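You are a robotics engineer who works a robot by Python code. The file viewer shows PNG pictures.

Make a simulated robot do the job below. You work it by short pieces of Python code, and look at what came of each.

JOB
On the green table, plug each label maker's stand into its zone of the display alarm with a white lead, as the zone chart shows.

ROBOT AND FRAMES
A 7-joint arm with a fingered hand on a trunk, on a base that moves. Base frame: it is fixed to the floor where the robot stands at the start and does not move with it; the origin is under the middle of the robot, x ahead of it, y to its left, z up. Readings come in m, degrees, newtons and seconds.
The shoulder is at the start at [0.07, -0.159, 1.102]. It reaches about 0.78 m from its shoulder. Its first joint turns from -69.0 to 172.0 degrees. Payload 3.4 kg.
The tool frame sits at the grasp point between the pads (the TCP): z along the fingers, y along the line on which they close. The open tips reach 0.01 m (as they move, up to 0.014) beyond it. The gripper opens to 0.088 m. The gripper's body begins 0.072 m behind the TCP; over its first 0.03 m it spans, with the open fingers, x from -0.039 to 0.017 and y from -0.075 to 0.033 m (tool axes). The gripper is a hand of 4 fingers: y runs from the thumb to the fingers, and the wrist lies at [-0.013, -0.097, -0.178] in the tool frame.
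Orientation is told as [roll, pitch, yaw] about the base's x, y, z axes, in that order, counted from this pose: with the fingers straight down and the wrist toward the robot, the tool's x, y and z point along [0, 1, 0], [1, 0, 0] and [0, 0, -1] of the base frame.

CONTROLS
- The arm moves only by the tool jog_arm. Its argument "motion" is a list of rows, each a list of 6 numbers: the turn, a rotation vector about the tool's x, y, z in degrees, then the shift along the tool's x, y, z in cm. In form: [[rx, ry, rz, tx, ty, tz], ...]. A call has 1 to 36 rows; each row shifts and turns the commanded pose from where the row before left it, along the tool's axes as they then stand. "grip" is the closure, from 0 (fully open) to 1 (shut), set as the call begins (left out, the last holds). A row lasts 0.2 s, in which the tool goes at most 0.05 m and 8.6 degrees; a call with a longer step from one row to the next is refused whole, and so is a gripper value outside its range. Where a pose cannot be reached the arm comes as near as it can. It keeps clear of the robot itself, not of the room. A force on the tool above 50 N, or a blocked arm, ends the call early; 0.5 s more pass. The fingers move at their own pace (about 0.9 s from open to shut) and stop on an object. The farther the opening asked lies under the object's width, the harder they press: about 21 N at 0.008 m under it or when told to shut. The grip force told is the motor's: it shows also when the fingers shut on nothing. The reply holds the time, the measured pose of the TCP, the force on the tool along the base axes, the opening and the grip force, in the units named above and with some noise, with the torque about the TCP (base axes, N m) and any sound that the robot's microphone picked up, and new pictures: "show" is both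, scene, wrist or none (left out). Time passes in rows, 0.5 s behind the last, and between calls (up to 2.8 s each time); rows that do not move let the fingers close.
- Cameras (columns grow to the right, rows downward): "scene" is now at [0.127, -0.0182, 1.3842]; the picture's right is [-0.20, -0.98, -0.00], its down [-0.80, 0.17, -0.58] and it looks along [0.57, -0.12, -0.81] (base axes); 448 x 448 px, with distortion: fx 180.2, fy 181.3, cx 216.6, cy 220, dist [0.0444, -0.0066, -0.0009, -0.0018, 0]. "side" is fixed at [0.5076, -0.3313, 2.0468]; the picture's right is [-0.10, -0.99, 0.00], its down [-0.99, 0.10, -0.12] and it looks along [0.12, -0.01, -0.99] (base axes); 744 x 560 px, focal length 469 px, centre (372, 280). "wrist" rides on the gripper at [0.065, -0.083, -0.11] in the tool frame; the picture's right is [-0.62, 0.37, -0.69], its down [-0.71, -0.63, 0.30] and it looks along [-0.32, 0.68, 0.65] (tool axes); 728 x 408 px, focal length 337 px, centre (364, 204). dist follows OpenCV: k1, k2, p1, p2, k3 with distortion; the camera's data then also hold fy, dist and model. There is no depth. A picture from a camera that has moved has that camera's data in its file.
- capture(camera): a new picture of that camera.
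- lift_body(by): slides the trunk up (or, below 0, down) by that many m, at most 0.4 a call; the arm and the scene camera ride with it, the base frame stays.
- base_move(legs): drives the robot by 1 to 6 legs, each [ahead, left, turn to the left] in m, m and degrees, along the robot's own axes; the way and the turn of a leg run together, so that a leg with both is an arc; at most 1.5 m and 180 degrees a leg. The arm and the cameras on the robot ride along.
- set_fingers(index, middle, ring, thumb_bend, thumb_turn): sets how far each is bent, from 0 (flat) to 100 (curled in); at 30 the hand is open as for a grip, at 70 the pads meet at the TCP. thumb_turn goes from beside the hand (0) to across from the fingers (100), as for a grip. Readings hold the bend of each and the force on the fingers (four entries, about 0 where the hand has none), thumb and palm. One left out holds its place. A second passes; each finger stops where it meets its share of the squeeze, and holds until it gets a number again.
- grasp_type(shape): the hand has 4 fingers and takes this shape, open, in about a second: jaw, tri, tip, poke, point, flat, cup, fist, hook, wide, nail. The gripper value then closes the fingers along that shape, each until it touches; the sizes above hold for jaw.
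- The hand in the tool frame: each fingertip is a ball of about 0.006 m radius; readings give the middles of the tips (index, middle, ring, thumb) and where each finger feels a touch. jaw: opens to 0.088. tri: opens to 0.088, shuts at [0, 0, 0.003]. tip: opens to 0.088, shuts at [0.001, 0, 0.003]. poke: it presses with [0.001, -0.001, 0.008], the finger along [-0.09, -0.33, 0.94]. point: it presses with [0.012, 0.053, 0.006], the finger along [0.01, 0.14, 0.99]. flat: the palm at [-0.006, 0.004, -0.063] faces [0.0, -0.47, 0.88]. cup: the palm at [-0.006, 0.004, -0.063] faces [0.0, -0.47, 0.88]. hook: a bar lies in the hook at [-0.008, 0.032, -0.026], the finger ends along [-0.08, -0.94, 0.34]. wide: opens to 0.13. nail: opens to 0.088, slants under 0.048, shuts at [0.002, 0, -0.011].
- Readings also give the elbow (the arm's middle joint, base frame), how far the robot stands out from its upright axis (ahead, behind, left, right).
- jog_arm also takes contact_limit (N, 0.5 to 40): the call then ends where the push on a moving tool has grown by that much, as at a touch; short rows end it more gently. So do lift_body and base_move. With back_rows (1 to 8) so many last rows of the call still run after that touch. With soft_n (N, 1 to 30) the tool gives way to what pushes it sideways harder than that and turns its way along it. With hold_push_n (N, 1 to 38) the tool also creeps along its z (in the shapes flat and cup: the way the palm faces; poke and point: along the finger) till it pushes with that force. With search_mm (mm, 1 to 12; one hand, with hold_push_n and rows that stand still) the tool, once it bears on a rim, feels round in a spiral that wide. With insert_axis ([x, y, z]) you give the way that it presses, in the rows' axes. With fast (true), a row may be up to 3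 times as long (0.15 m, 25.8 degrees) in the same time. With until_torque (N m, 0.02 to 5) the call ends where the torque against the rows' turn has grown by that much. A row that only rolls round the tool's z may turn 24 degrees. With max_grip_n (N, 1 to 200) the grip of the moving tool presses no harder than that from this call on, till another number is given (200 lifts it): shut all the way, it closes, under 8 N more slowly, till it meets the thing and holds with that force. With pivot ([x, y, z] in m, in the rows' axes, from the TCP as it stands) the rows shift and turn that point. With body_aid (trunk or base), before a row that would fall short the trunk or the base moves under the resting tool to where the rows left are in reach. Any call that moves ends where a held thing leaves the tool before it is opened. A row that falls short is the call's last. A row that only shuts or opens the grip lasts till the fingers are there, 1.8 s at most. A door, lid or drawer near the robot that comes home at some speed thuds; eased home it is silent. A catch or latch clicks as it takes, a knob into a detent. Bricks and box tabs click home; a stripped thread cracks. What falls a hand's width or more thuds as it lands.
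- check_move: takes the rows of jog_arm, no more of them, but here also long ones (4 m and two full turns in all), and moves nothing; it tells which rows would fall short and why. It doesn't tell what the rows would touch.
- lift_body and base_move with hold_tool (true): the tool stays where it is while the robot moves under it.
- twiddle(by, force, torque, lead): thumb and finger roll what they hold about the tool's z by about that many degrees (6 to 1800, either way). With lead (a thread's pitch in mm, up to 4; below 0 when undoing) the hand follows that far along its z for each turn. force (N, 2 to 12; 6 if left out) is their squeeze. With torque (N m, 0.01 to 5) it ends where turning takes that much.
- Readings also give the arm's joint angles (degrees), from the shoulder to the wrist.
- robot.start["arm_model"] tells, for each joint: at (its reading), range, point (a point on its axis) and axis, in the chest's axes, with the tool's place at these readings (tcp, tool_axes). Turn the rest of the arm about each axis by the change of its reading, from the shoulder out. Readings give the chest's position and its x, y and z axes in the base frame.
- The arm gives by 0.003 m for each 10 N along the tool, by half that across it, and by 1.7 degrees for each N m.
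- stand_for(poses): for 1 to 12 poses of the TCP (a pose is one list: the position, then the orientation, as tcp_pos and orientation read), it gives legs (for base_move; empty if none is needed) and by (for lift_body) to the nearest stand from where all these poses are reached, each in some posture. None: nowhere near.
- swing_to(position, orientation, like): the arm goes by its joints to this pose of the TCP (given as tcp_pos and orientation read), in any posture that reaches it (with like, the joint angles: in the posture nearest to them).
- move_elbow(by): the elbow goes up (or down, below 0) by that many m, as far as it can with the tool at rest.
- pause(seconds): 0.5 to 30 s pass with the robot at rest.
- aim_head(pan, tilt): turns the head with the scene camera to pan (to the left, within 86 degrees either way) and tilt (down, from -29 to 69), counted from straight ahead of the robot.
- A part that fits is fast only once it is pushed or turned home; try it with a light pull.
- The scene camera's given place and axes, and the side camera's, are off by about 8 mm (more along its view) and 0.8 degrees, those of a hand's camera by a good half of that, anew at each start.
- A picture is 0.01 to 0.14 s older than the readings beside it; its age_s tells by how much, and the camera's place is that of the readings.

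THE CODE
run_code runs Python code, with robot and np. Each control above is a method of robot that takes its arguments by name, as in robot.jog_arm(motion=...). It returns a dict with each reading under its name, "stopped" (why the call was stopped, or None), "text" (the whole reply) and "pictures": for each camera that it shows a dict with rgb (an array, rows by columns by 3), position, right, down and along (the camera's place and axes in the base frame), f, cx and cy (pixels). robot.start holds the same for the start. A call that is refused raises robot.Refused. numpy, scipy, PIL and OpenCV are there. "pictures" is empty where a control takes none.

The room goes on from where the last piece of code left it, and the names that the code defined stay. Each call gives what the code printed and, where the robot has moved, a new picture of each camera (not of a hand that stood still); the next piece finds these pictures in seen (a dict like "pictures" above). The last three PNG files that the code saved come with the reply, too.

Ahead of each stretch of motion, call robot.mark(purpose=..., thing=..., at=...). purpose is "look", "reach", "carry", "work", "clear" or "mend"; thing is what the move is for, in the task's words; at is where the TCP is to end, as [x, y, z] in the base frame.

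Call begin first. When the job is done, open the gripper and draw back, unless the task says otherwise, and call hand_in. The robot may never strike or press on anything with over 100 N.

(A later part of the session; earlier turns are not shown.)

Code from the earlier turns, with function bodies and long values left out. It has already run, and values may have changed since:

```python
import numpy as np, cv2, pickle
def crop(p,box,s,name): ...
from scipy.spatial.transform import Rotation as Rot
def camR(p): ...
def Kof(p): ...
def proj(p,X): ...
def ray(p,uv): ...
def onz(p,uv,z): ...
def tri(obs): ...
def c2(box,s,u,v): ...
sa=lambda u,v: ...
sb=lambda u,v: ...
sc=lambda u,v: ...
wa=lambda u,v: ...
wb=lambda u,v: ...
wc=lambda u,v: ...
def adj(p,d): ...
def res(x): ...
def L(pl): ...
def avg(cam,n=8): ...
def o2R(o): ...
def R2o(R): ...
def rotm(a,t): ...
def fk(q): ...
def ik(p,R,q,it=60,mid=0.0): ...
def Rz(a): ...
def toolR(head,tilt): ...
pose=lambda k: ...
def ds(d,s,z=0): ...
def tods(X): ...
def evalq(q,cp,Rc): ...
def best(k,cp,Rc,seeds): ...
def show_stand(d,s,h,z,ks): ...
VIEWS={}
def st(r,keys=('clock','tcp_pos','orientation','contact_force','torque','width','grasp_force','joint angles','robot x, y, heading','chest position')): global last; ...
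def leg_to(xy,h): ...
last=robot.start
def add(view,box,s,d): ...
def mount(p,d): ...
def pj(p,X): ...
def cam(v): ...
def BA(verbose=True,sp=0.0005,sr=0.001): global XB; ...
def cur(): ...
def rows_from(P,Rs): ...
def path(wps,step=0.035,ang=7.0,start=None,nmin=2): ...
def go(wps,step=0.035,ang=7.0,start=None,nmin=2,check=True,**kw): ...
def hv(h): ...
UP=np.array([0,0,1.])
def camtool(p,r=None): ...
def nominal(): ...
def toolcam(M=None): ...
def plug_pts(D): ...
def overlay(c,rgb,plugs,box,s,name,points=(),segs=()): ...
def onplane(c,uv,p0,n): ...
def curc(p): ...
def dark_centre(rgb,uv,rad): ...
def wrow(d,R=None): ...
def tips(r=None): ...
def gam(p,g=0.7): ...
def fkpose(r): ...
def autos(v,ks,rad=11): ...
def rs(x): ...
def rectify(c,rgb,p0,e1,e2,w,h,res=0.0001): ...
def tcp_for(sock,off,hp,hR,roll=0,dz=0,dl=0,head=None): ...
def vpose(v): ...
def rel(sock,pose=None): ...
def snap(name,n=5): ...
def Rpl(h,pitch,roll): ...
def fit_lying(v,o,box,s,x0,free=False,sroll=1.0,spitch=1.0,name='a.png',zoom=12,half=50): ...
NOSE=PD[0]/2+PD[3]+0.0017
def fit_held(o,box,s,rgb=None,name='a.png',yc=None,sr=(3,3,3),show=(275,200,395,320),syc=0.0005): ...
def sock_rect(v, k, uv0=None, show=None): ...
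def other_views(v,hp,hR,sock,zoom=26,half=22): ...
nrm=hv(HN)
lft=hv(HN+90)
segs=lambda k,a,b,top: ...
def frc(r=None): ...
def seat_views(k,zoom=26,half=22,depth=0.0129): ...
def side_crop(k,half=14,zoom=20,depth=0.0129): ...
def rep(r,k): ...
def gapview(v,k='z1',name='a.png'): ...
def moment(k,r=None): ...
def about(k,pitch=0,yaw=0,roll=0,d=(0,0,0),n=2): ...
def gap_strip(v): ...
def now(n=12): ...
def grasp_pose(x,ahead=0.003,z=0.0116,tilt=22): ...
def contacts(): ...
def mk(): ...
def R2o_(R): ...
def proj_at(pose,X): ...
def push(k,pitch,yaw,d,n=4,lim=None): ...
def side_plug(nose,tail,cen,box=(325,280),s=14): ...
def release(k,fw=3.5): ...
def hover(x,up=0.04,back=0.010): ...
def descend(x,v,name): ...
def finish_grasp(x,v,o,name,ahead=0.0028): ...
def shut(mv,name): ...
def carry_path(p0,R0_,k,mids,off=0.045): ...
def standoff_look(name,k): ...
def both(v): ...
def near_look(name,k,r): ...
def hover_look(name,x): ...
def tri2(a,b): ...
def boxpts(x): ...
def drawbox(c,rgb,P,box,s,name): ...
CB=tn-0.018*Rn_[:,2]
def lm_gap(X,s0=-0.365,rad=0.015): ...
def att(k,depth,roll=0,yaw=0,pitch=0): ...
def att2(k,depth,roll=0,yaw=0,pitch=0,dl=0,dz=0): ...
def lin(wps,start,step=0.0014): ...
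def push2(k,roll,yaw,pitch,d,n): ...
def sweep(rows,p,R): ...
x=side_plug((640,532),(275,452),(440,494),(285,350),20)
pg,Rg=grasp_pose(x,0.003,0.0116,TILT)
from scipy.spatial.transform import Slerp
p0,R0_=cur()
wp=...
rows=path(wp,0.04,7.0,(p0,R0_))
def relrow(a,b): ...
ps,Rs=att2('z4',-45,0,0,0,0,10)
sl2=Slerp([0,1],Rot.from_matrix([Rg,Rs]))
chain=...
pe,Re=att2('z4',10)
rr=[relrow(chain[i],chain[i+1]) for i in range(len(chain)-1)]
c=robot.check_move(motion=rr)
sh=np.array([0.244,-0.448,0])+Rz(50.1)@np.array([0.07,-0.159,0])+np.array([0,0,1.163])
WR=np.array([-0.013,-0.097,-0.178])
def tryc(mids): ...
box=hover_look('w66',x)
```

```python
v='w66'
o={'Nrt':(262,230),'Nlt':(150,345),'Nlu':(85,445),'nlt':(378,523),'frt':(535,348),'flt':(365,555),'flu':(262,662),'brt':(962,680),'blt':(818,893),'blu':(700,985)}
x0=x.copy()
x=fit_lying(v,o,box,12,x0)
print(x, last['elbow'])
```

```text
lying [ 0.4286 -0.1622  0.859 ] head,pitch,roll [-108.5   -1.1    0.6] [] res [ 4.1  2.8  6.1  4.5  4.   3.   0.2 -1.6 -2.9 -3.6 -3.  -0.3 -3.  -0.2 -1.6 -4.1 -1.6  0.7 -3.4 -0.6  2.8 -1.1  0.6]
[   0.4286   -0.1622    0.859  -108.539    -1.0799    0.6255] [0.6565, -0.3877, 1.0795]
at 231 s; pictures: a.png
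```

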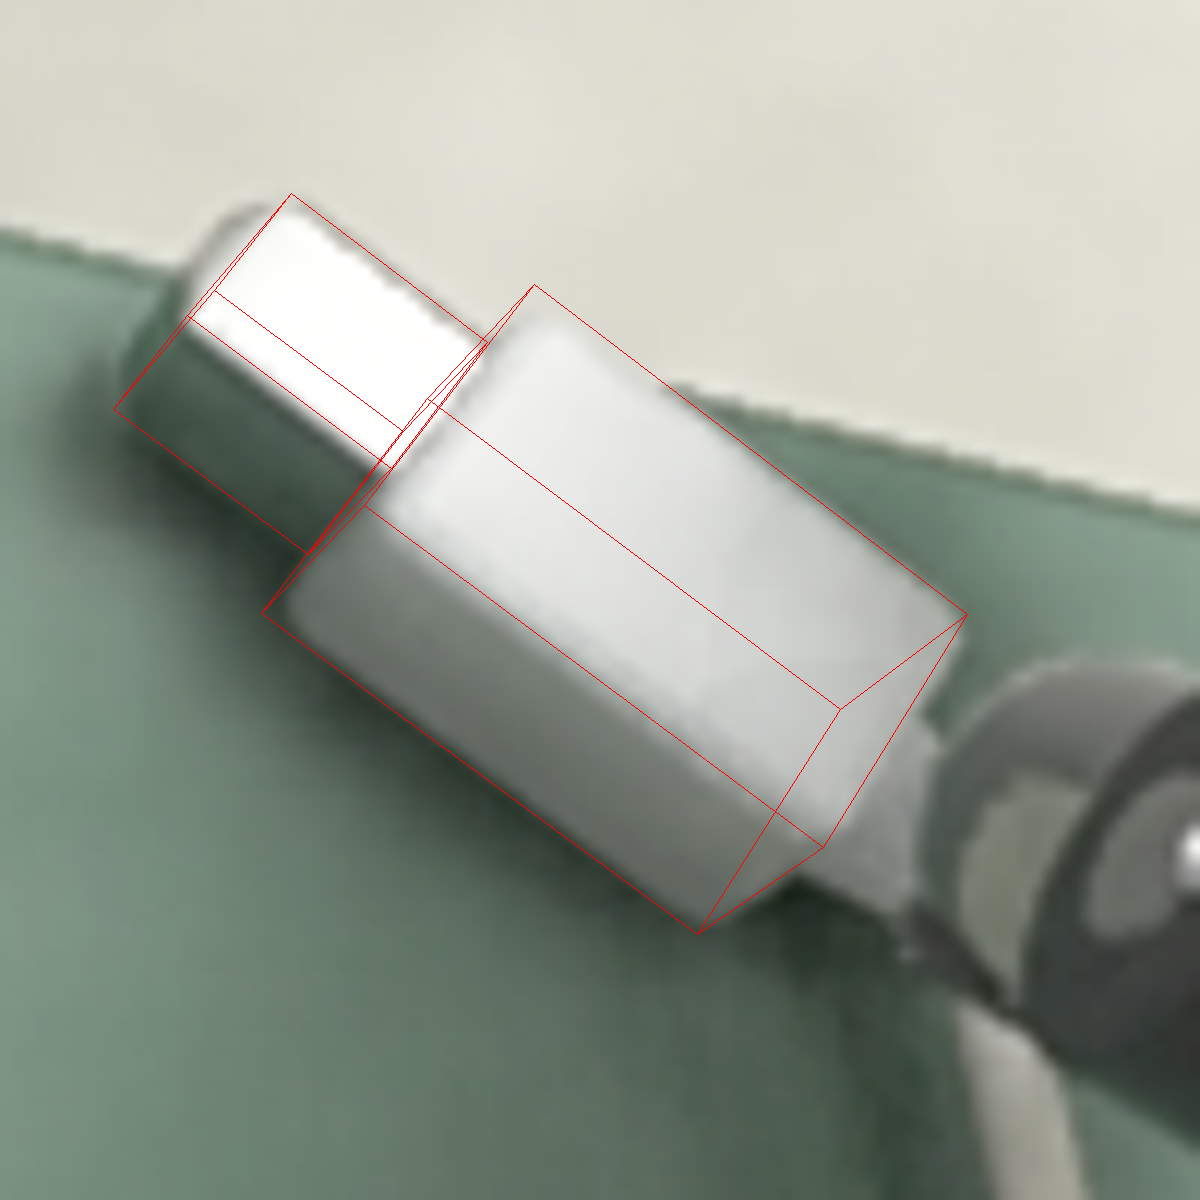

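```python
o.update({'Nrt':(284,245),'Nlt':(172,365),'Nlu':(104,462)})
x=fit_lying(v,o,box,12,x0,name='b.png')
descend(x,v,'w67')
```

```text
lying [ 0.4284 -0.1616  0.8582] head,pitch,roll [-108.9   -0.3    0.4] [] res [ 0.6  0.9  2.5  1.1  1.9  0.4  1.6 -0.5 -1.5 -2.2 -1.8  0.7 -0.8  0.9 -0.5 -3.  -0.8  1.4 -1.7  0.4  0.8 -0.3  0.4]
stopped: None | clock=232.8 tcp_pos=[0.4298, -0.1565, 0.8633] orientation=[15.3, 0.0, 161.0] contact_force=[0.6, -0.6, -0.8] torque=[0.02, -0.02, -0.01] width=0.0239 grasp_force=0.1 joint angles=[65.4, 32.2, 95.5, 100.7, 105.0, 69.8, 134.1] robot x, y, heading=[0.244, -0.4479, 50.1] chest position=[0.2439, -0.4497, 1.1633]
   extra {"joints allow a turn about the tool's z of": [30.0, -310.0]}
   rows 6 err mm [0.5 2.5 0.5] deg [-0.28  0.1  -0.07]
   tips [[0.0066, 0.018, 0.0032], [-0.008, 0.0183, 0.0029], [-0.021, -0.0056, -0.0474], [-0.0003, -0.0186, 0.0017]] ff [0.0, 0.0, 0.0, 0.0, 0.1, 0.0] bend [59.0, 59.0, 95.0, 59.0, 100.0]
touch None TCP [ 0.4315 -0.1581  0.864 ] want [ 0.4293 -0.159   0.8628]
at 233 s; pictures: scene, wrist, side, b.png, a.png
```

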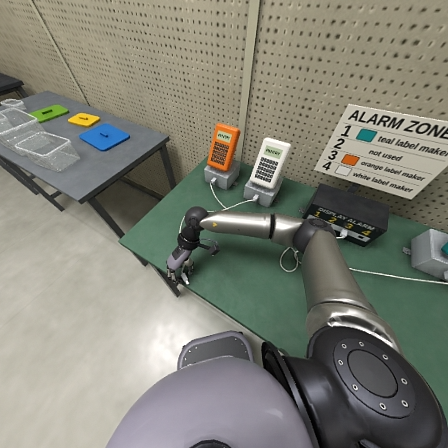

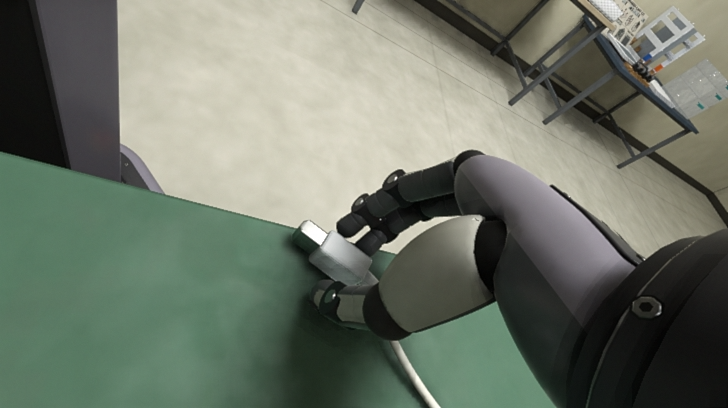

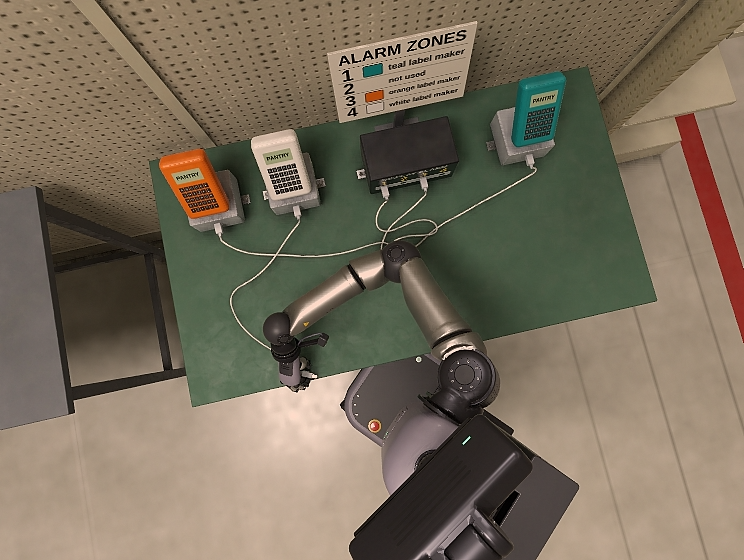

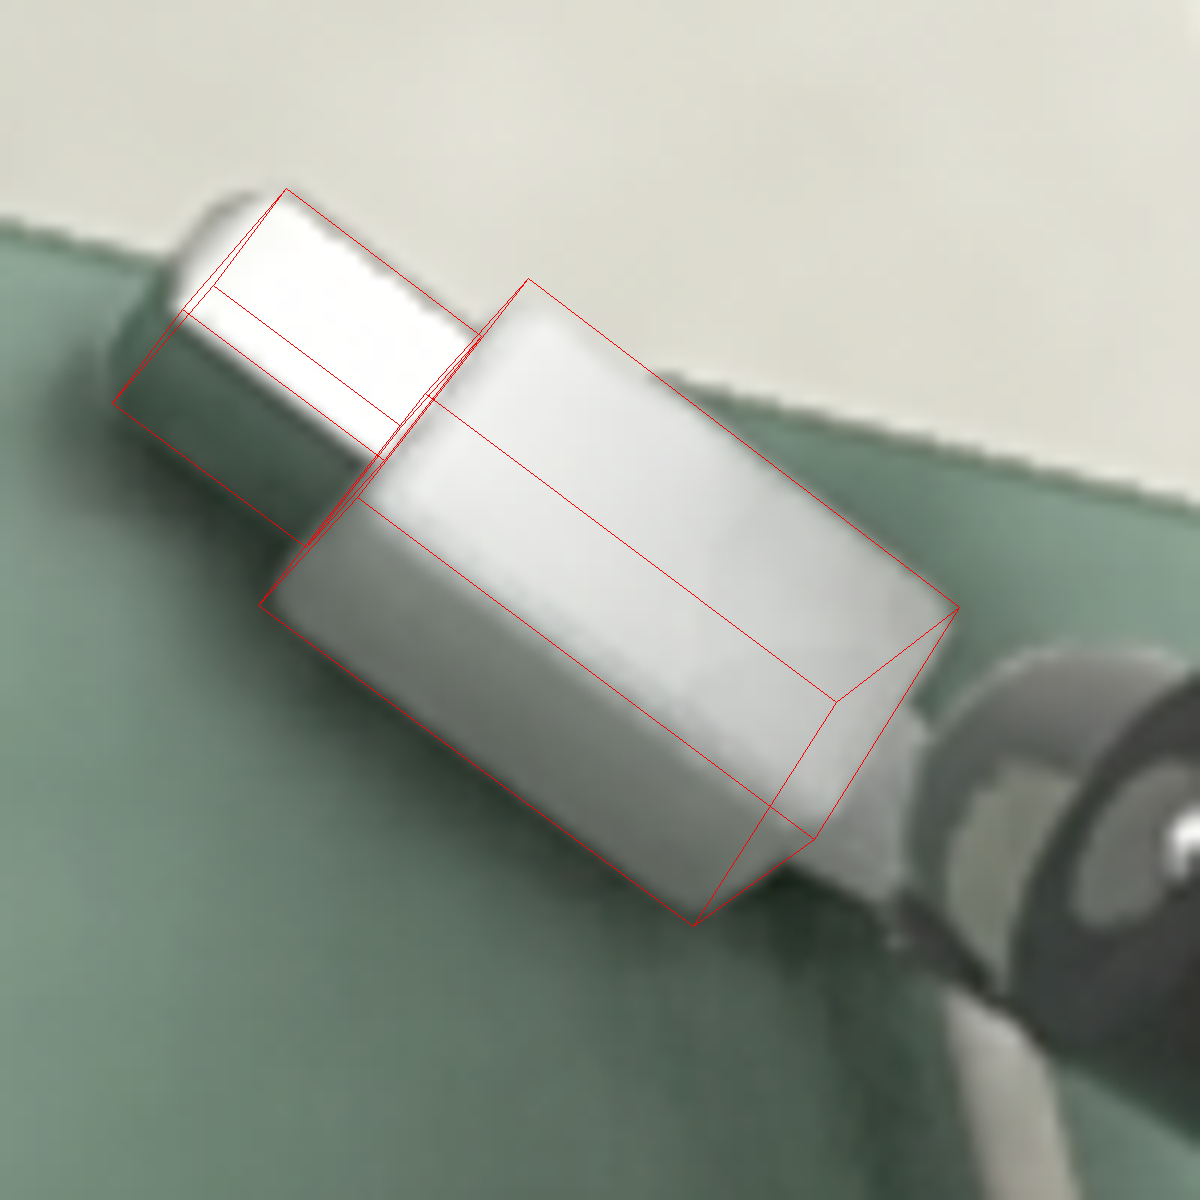

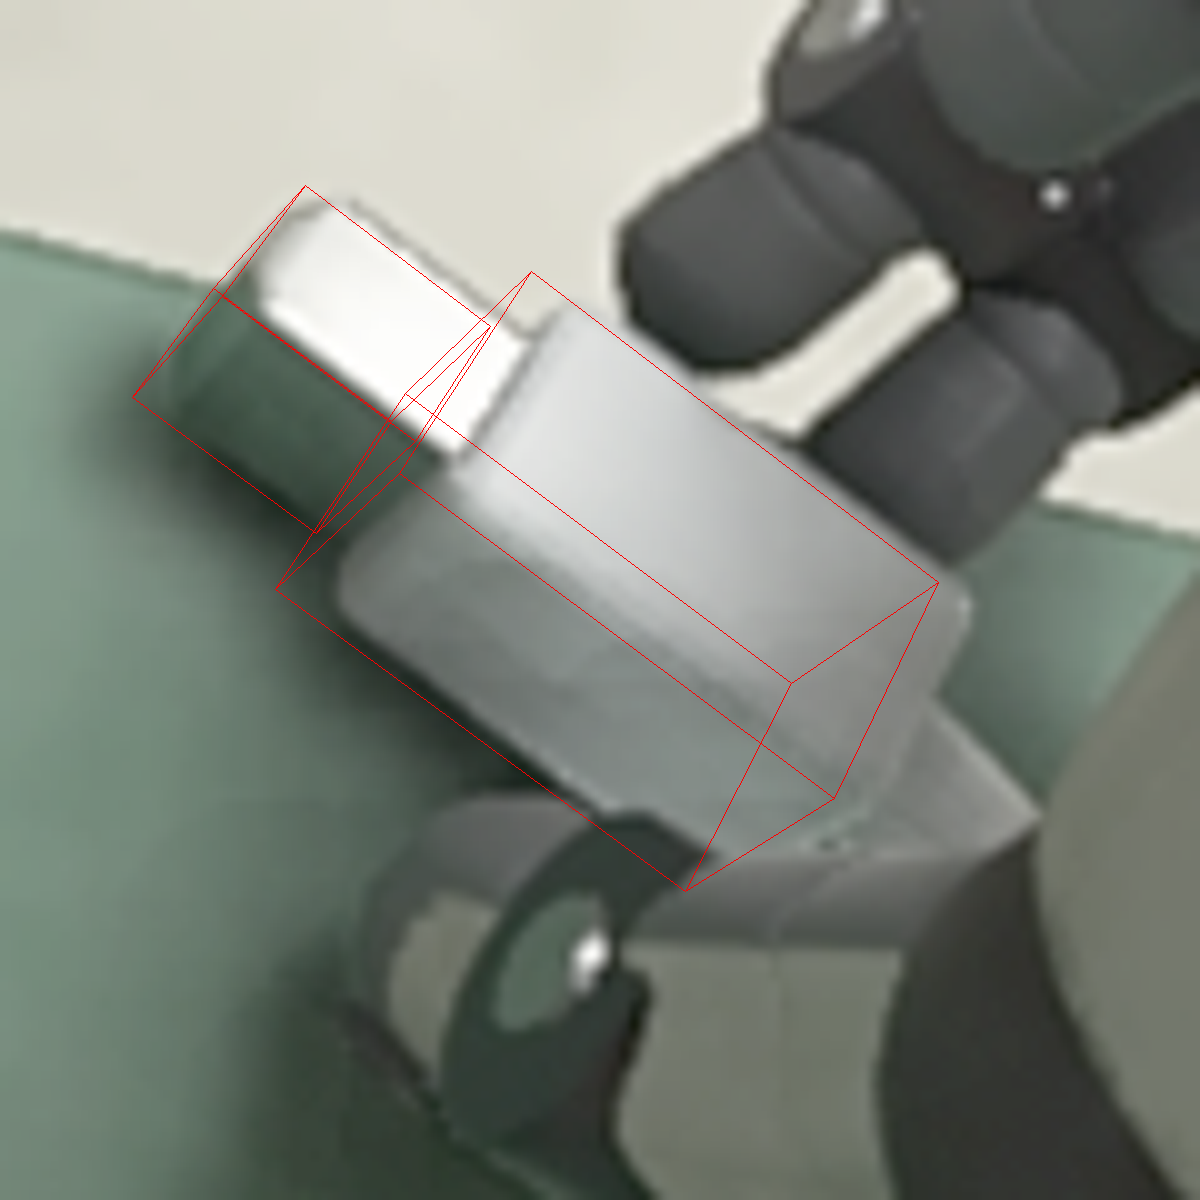

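```python
v='w67'
o={'Nrt':(348,198),'Nlt':(258,305),'Nlu':(175,415),'nlt':(450,460),'frt':(575,288),'flt':(450,492),'flu':(320,606),'brt':(980,598),'blt':(875,815)}
x,mv=finish_grasp(x,v,o,'a.png',ahead=0.0026)
print(mv, cur()[0], vpose(v)[0])
```

```text
lying [ 0.4286 -0.1594  0.8583] head,pitch,roll [-109.5    0.5    0.5] [] res [-0.2  1.2  2.2  2.   0.5 -0.3  2.  -1.1 -0.8 -0.  -2.5 -1.1 -0.6 -0.2 -0.6  0.2 -0.3 -0.5  1.1  0.5  0.1]
plug from TCP: ahead,left,up [ 2.2 -2.3 -5.7]
move [-2.1  1.2 -0. ]
[-0.0021  0.0012 -0.    ] [ 0.4298 -0.1565  0.8633] [ 0.4315 -0.1581  0.864 ]
at 233 s; pictures: a.png
```

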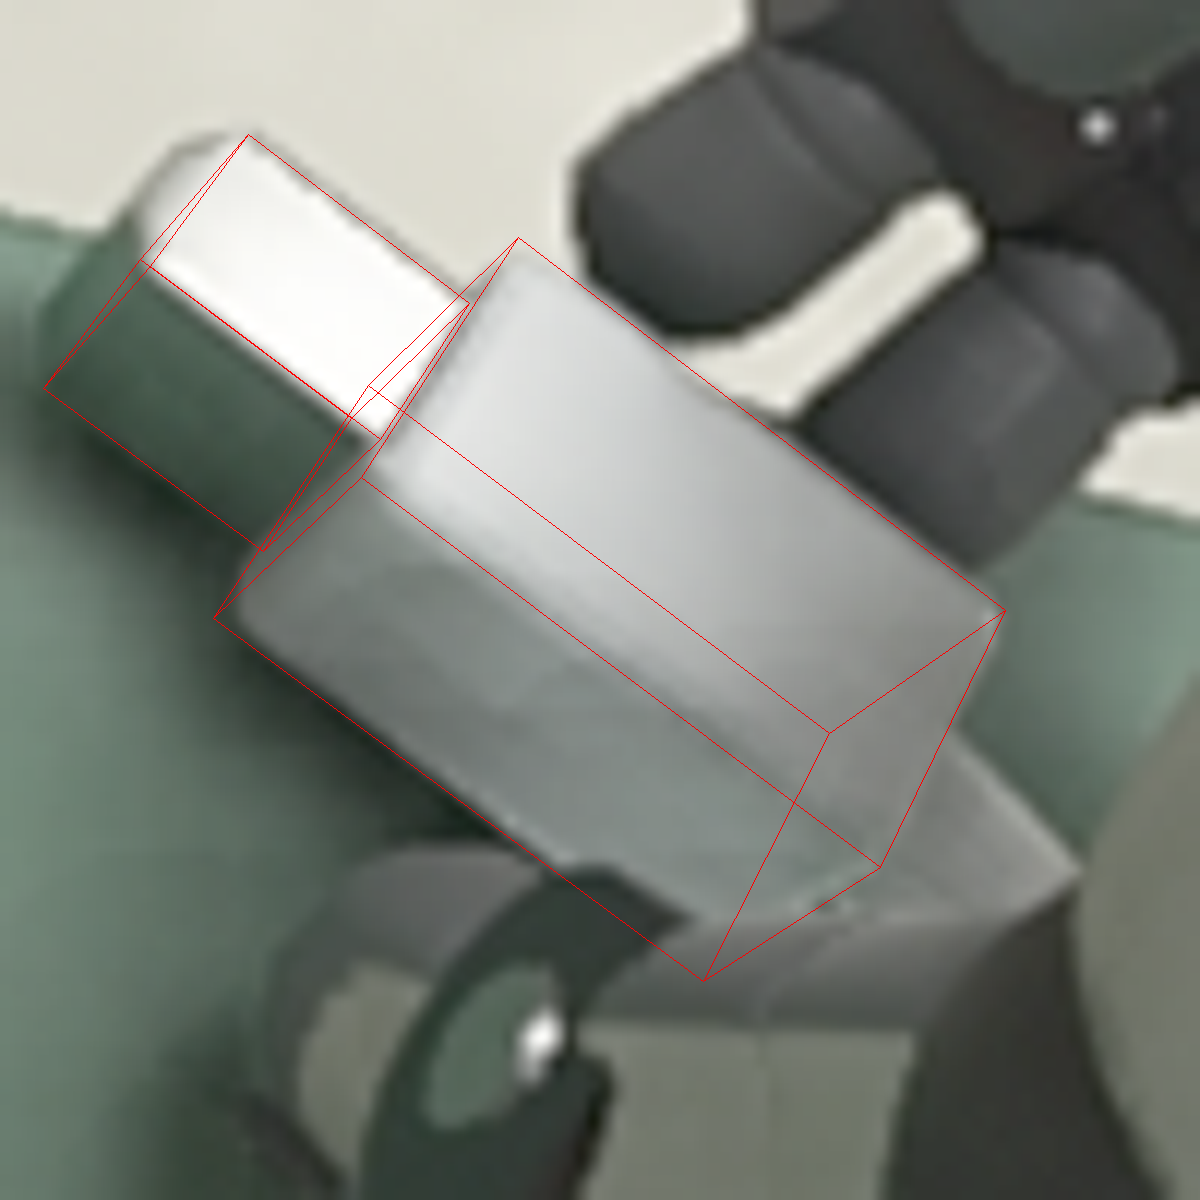

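```python
mv2=mv+np.array([0,0,-0.0006])
r=st(robot.jog_arm(motion=[wrow(mv2/2),wrow(mv2/2)],grip=0.8))
tips()
snap('w68')
v='w68'
print(vpose(v)[0],cur()[0],last.get('touch'))
overlay(cam(v),gam(VIEWS[v],0.6),[(x[:3],Rpl(*x[3:6]))],(275,200,395,320),10,'a.png')
```

```text
stopped: None | clock=233.8 tcp_pos=[0.4289, -0.1561, 0.8624] orientation=[15.3, 0.0, 161.0] contact_force=[0.5, 0.0, 0.0] torque=[-0.01, -0.01, 0.0] width=0.0164 grasp_force=0.1 joint angles=[65.4, 31.7, 95.4, 100.4, 104.9, 69.7, 134.2] robot x, y, heading=[0.244, -0.4479, 50.1] chest position=[0.2439, -0.4497, 1.1633]
   extra {'touch': [None, [-0.0115, 0.0125, 0.0095], None, None], "joints allow a turn about the tool's z of": [30.0, -310.0]}
   tips [[0.0073, 0.0146, 0.0044], [-0.0079, 0.014, 0.0026], [-0.0213, -0.006, -0.0457], [0.0001, -0.0141, 0.0022]] ff [0.1, 0.8, 0.0, 0.0, 0.0, 0.1] bend [62.0, 63.0, 95.0, 63.0, 100.0]
[ 0.4291 -0.1566  0.8629] [ 0.4289 -0.1561  0.8624] [None, [-0.0115, 0.0125, 0.0095], None, None]
at 234 s; pictures: scene, wrist, side, a.png
```

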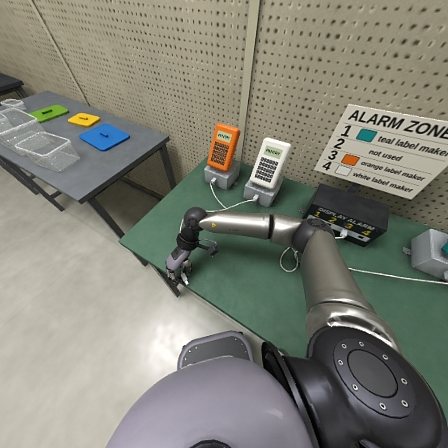

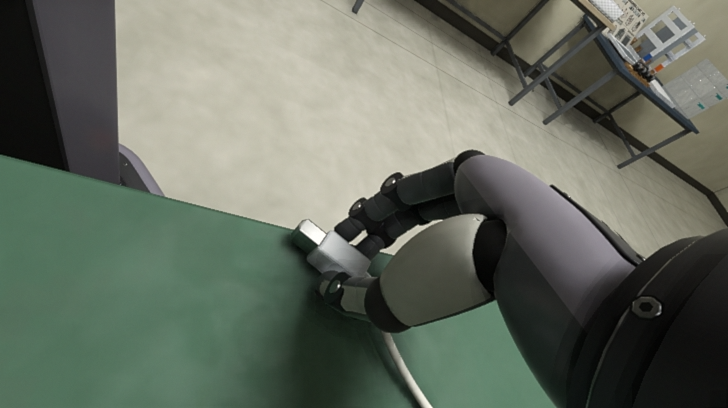

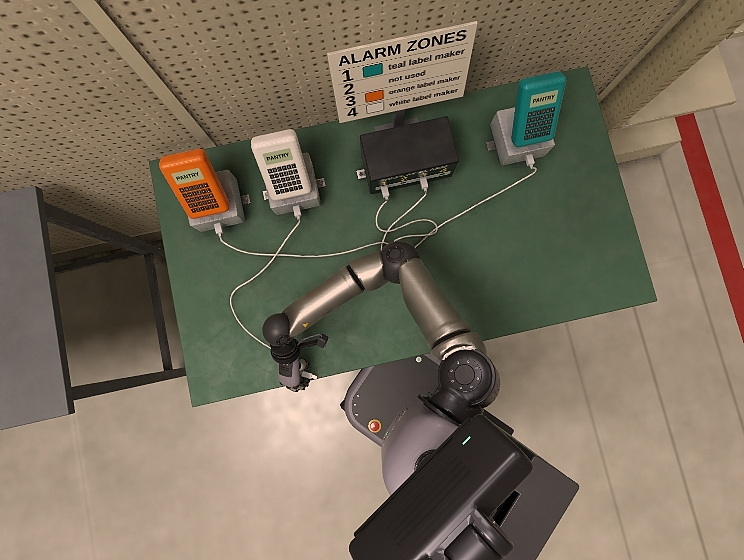

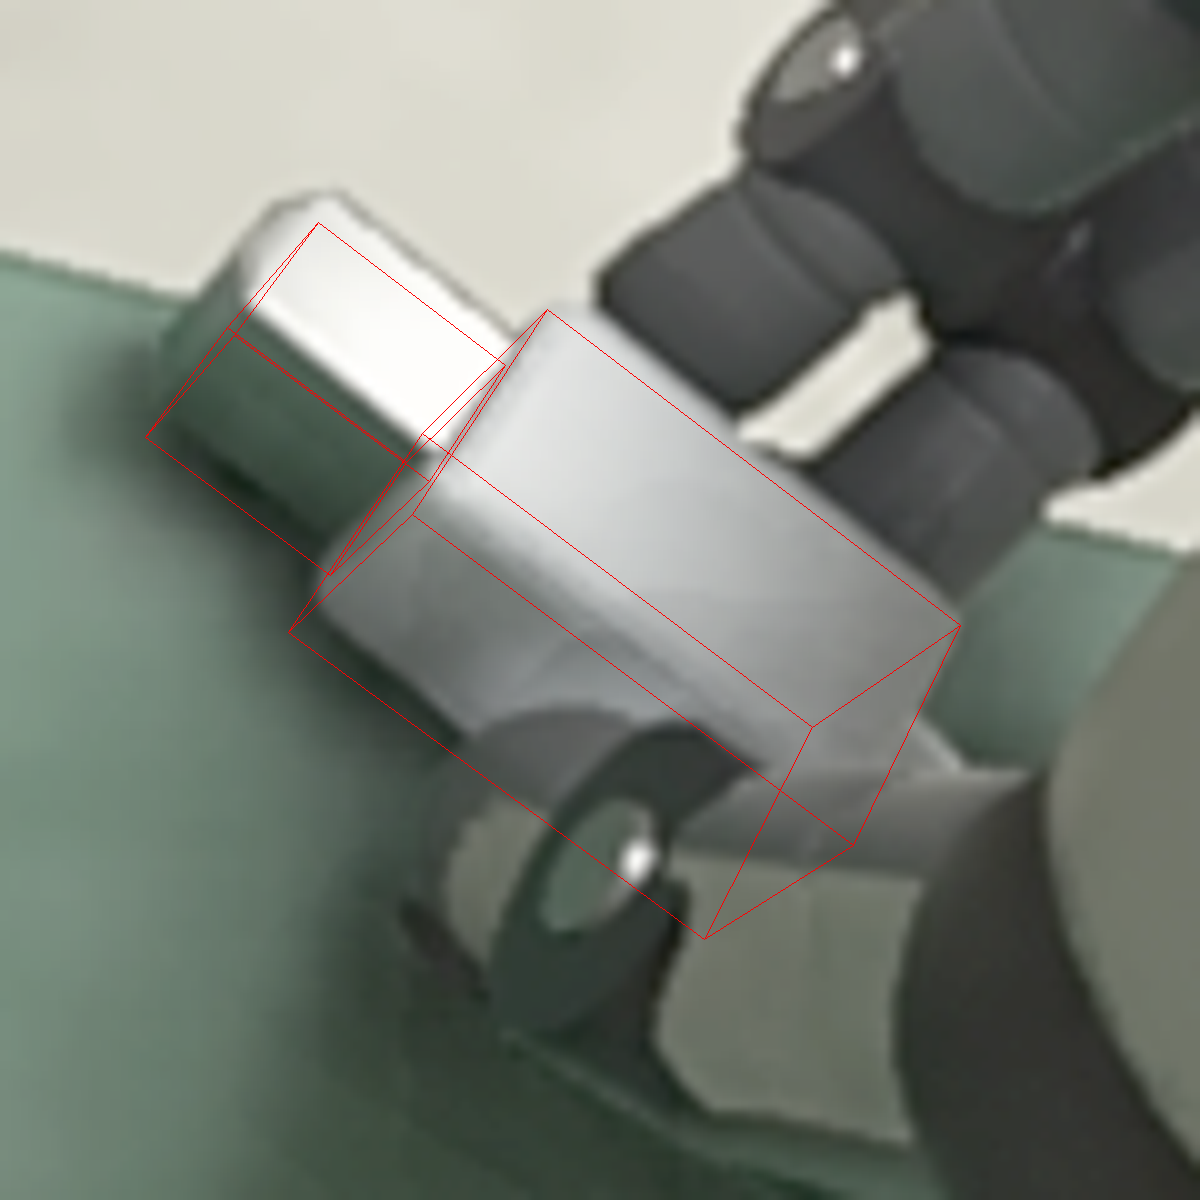

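```python
o={'Nrt':(338,190),'Nlt':(240,297),'Nlu':(160,405),'nlt':(435,455),'frt':(565,288),'flt':(435,490),'flu':(303,598),'brt':(972,618)}
x2,mv=finish_grasp(x,v,o,'a.png',ahead=0.0026)
```

```text
lying [ 0.4273 -0.1591  0.8583] head,pitch,roll [-111.4    0.3    0.1] [] res [ 0.2  1.3  3.3  1.5  0.8 -0.3  1.6 -0.4 -0.3 -0.1 -3.5 -1.5 -1.   1.  -1.4 -1.1  1.3  0.3 -0.4]
plug from TCP: ahead,left,up [ 3.  -0.7 -4.6]
move [-0.8 -0.1  0. ]
at 234 s; pictures: a.png
```

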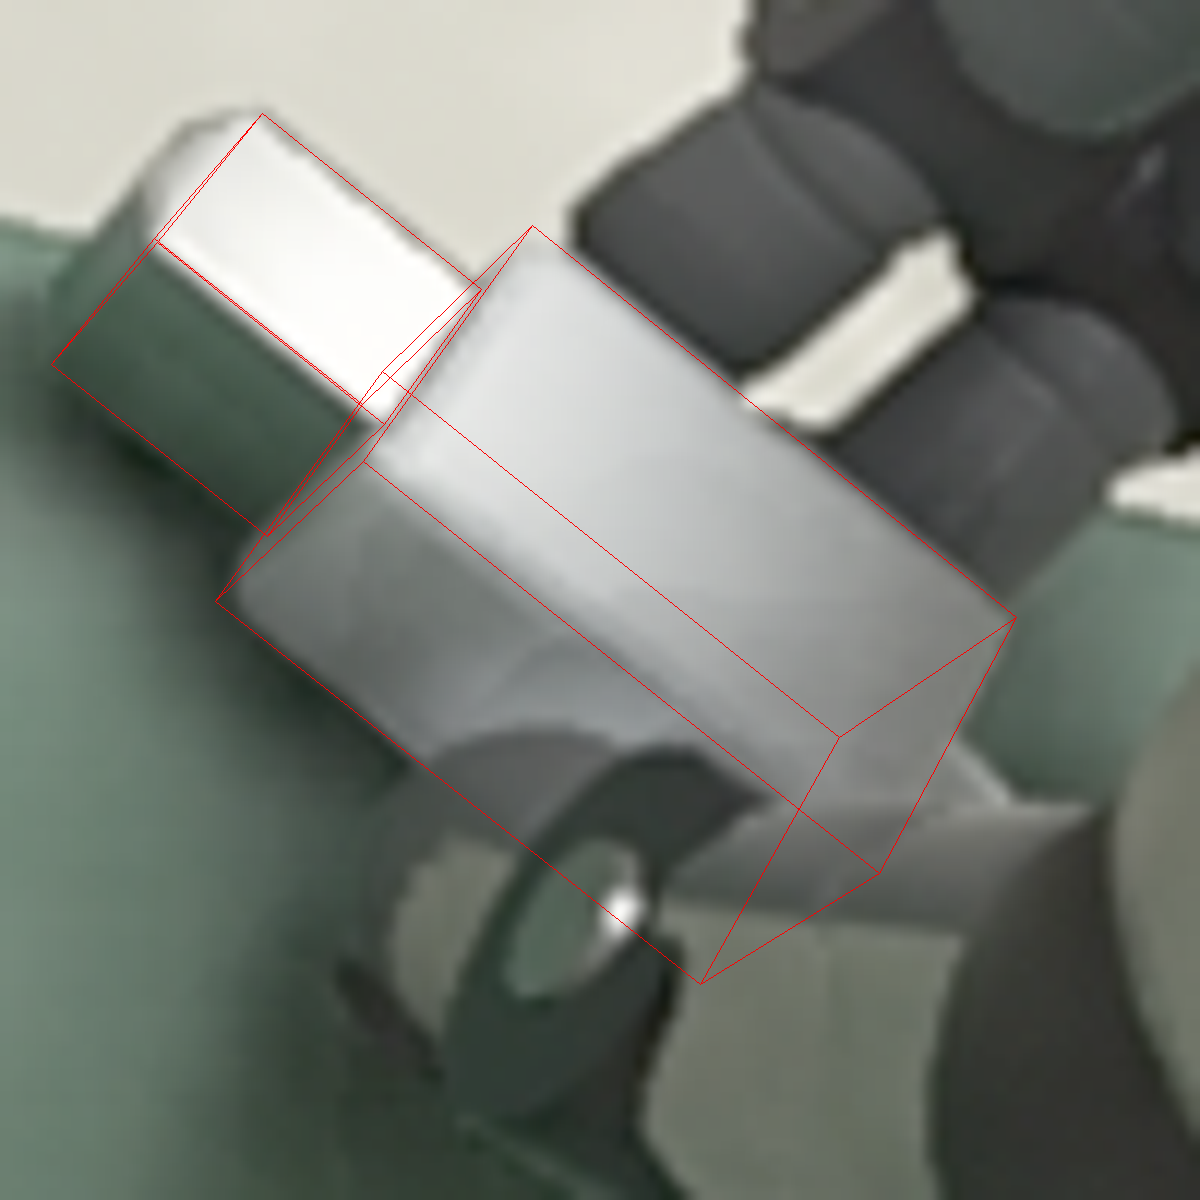

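```python
r=st(robot.jog_arm(motion=[[0,0,0,0,0,0]],grip=1.0))
tips()
snap('w69'); v='w69'
crop(gam(VIEWS[v],0.6),(275,200,395,320),10,'a.png')
```

```text
stopped: None | clock=235.3 tcp_pos=[0.429, -0.1561, 0.8624] orientation=[15.3, 0.0, 161.0] contact_force=[0.2, -0.2, -0.8] torque=[-0.03, 0.0, -0.01] width=0.0081 grasp_force=20.8 joint angles=[65.4, 31.7, 95.4, 100.4, 104.9, 69.7, 134.2] robot x, y, heading=[0.244, -0.4479, 50.1] chest position=[0.2439, -0.4497, 1.1633]
   extra {'mean force': [-0.02, 0.04, 0.63], 'touch': [[0.0086, 0.0063, 0.0037], [-0.0073, 0.0073, 0.0034], None, [0.0004, -0.0075, 0.0016]], "joints allow a turn about the tool's z of": [30.0, -310.0]}
   tips [[0.0085, 0.0098, 0.0037], [-0.007, 0.0102, 0.0033], [-0.0216, -0.0064, -0.0512], [-0.0001, -0.0112, 0.002]] ff [9.7, 9.6, 0.1, 0.1, 19.3, 0.0] bend [66.0, 67.0, 99.0, 65.0, 100.0]
at 235 s; pictures: scene, wrist, side, a.png
```

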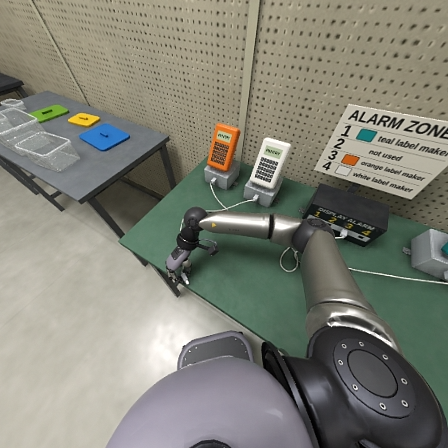

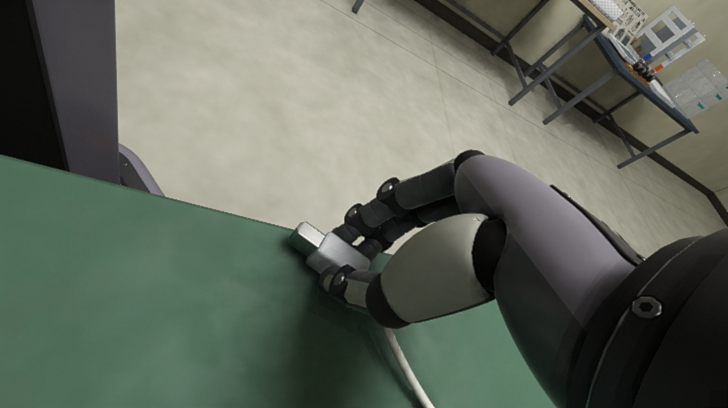

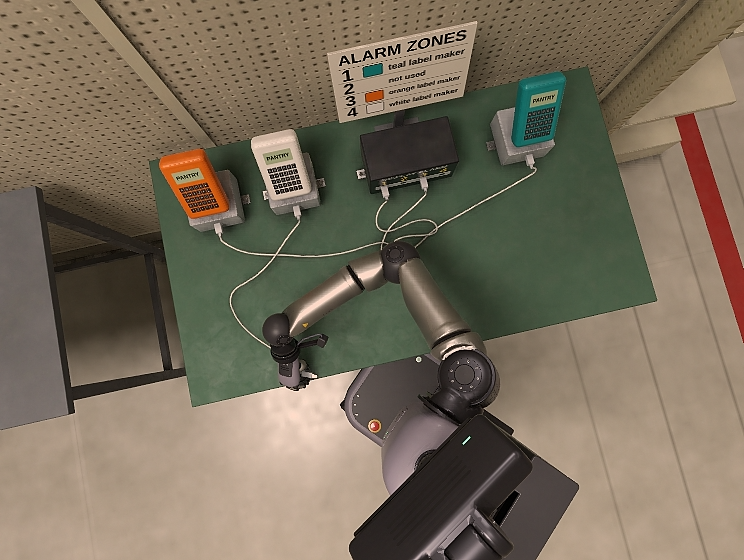

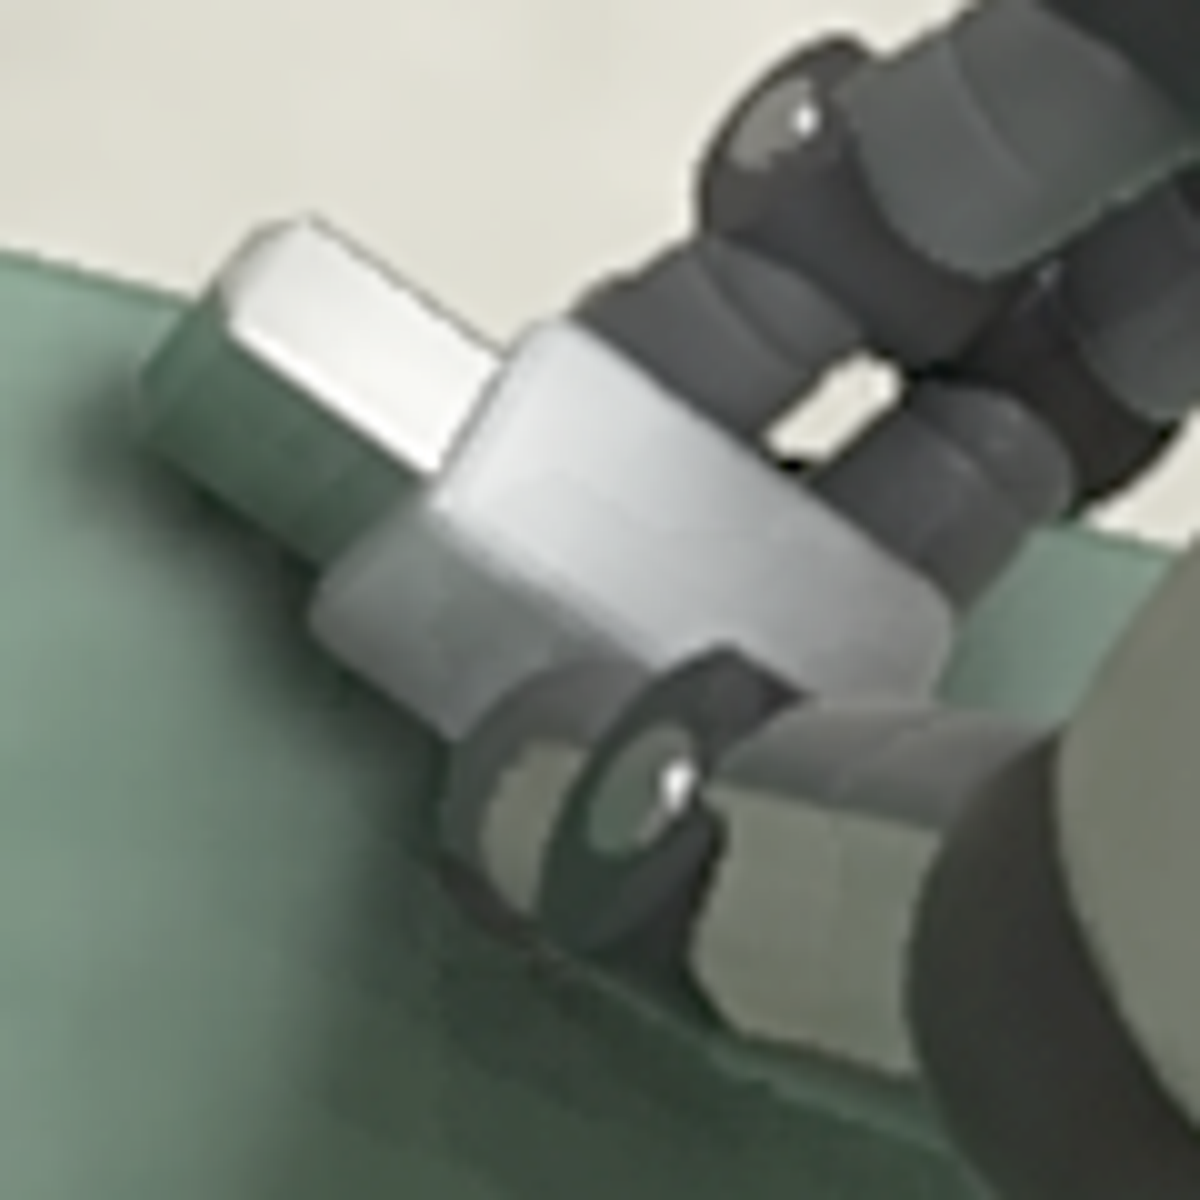

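```python
o={'Nrt':(312,213),'Nlt':(222,325),'Nlu':(135,432),'nlt':(428,475),'frt':(548,300),'flt':(425,508),'flu':(295,620),'brt':(965,608)}
hp,hR=fit_held(o,(275,200),10,gam(VIEWS[v],0.6),'a.png',sr=(8,8,8),syc=0.0007); contacts()
k='z4'
p0,R0_=both(v)
ps,Rs=att2(k,-45,0,0,0,0,9)
sl2=Slerp([0,1],Rot.from_matrix([R0_,Rs]))
mids=[(p0[0]+0.012,p0[1]-0.002,0.895,0.01),(0.53,-0.17,0.935,0.15),(0.66,-0.22,0.945,0.35),(0.76,-0.33,0.95,0.6),(0.797,-0.46,0.94,0.85)]
wp=[(np.array(m[:3]),sl2(m[3]).as_matrix()) for m in mids]+[(ps,Rs)]
rows=path(wp,0.035,6.5,(p0,R0_))
print(len(rows))
c=robot.check_move(motion=rows); print(c['text'].split('\n')[0])
for (p,R) in sweep(rows,p0,R0_):
    cb=p+R@CB; w=p+R@WR
    print(tods(p).round(3),'nose',tods(p+R@(hp+hR@NOSE)).round(3), 'cam',tods(cb).round(3), 'gap',round(lm_gap(cb,-0.9653),3),'wrist',tods(w).round(3),round(np.linalg.norm(w-sh),3))
```

```text
held: centre [ 2.6 -1.   3.5] nose [27.4 -1.4 10.4] roll,pitch(down+),yaw [0.1 0.4 1. ] res [-0.5 -0.4  1.8  1.   0.8 -0.2  0.2 -0.5 -0.6 -0.8 -2.   0.  -1.3  0.9  0.2 -0.3 -0.7  0.   0.   0.1]
   i [ 5.7 -7.3  1.5]
   m [-9.7 -8.1 -2.5]
   t [-2.5  6.6  1.3]
24
every row is in reach
Traceback (most recent call last):
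  File "code149", line 14, in <module>
    print(tods(p).round(3),'nose',tods(p+R@(hp+hR@NOSE)).round(3), 'cam',tods(cb).round(3), 'gap',round(lm_gap(cb,-0.9653),3),'wrist',tods(w).round(3),round(np.linalg.norm(w-sh),3))
                                               ~~^~~~~
ValueError: matmul: Input operand 1 does not have enough dimensions (has 0, gufunc core with signature (n?,k),(k,m?)->(n?,m?) requires 1)
at 235 s; pictures: scene, wrist, side, a.png
```

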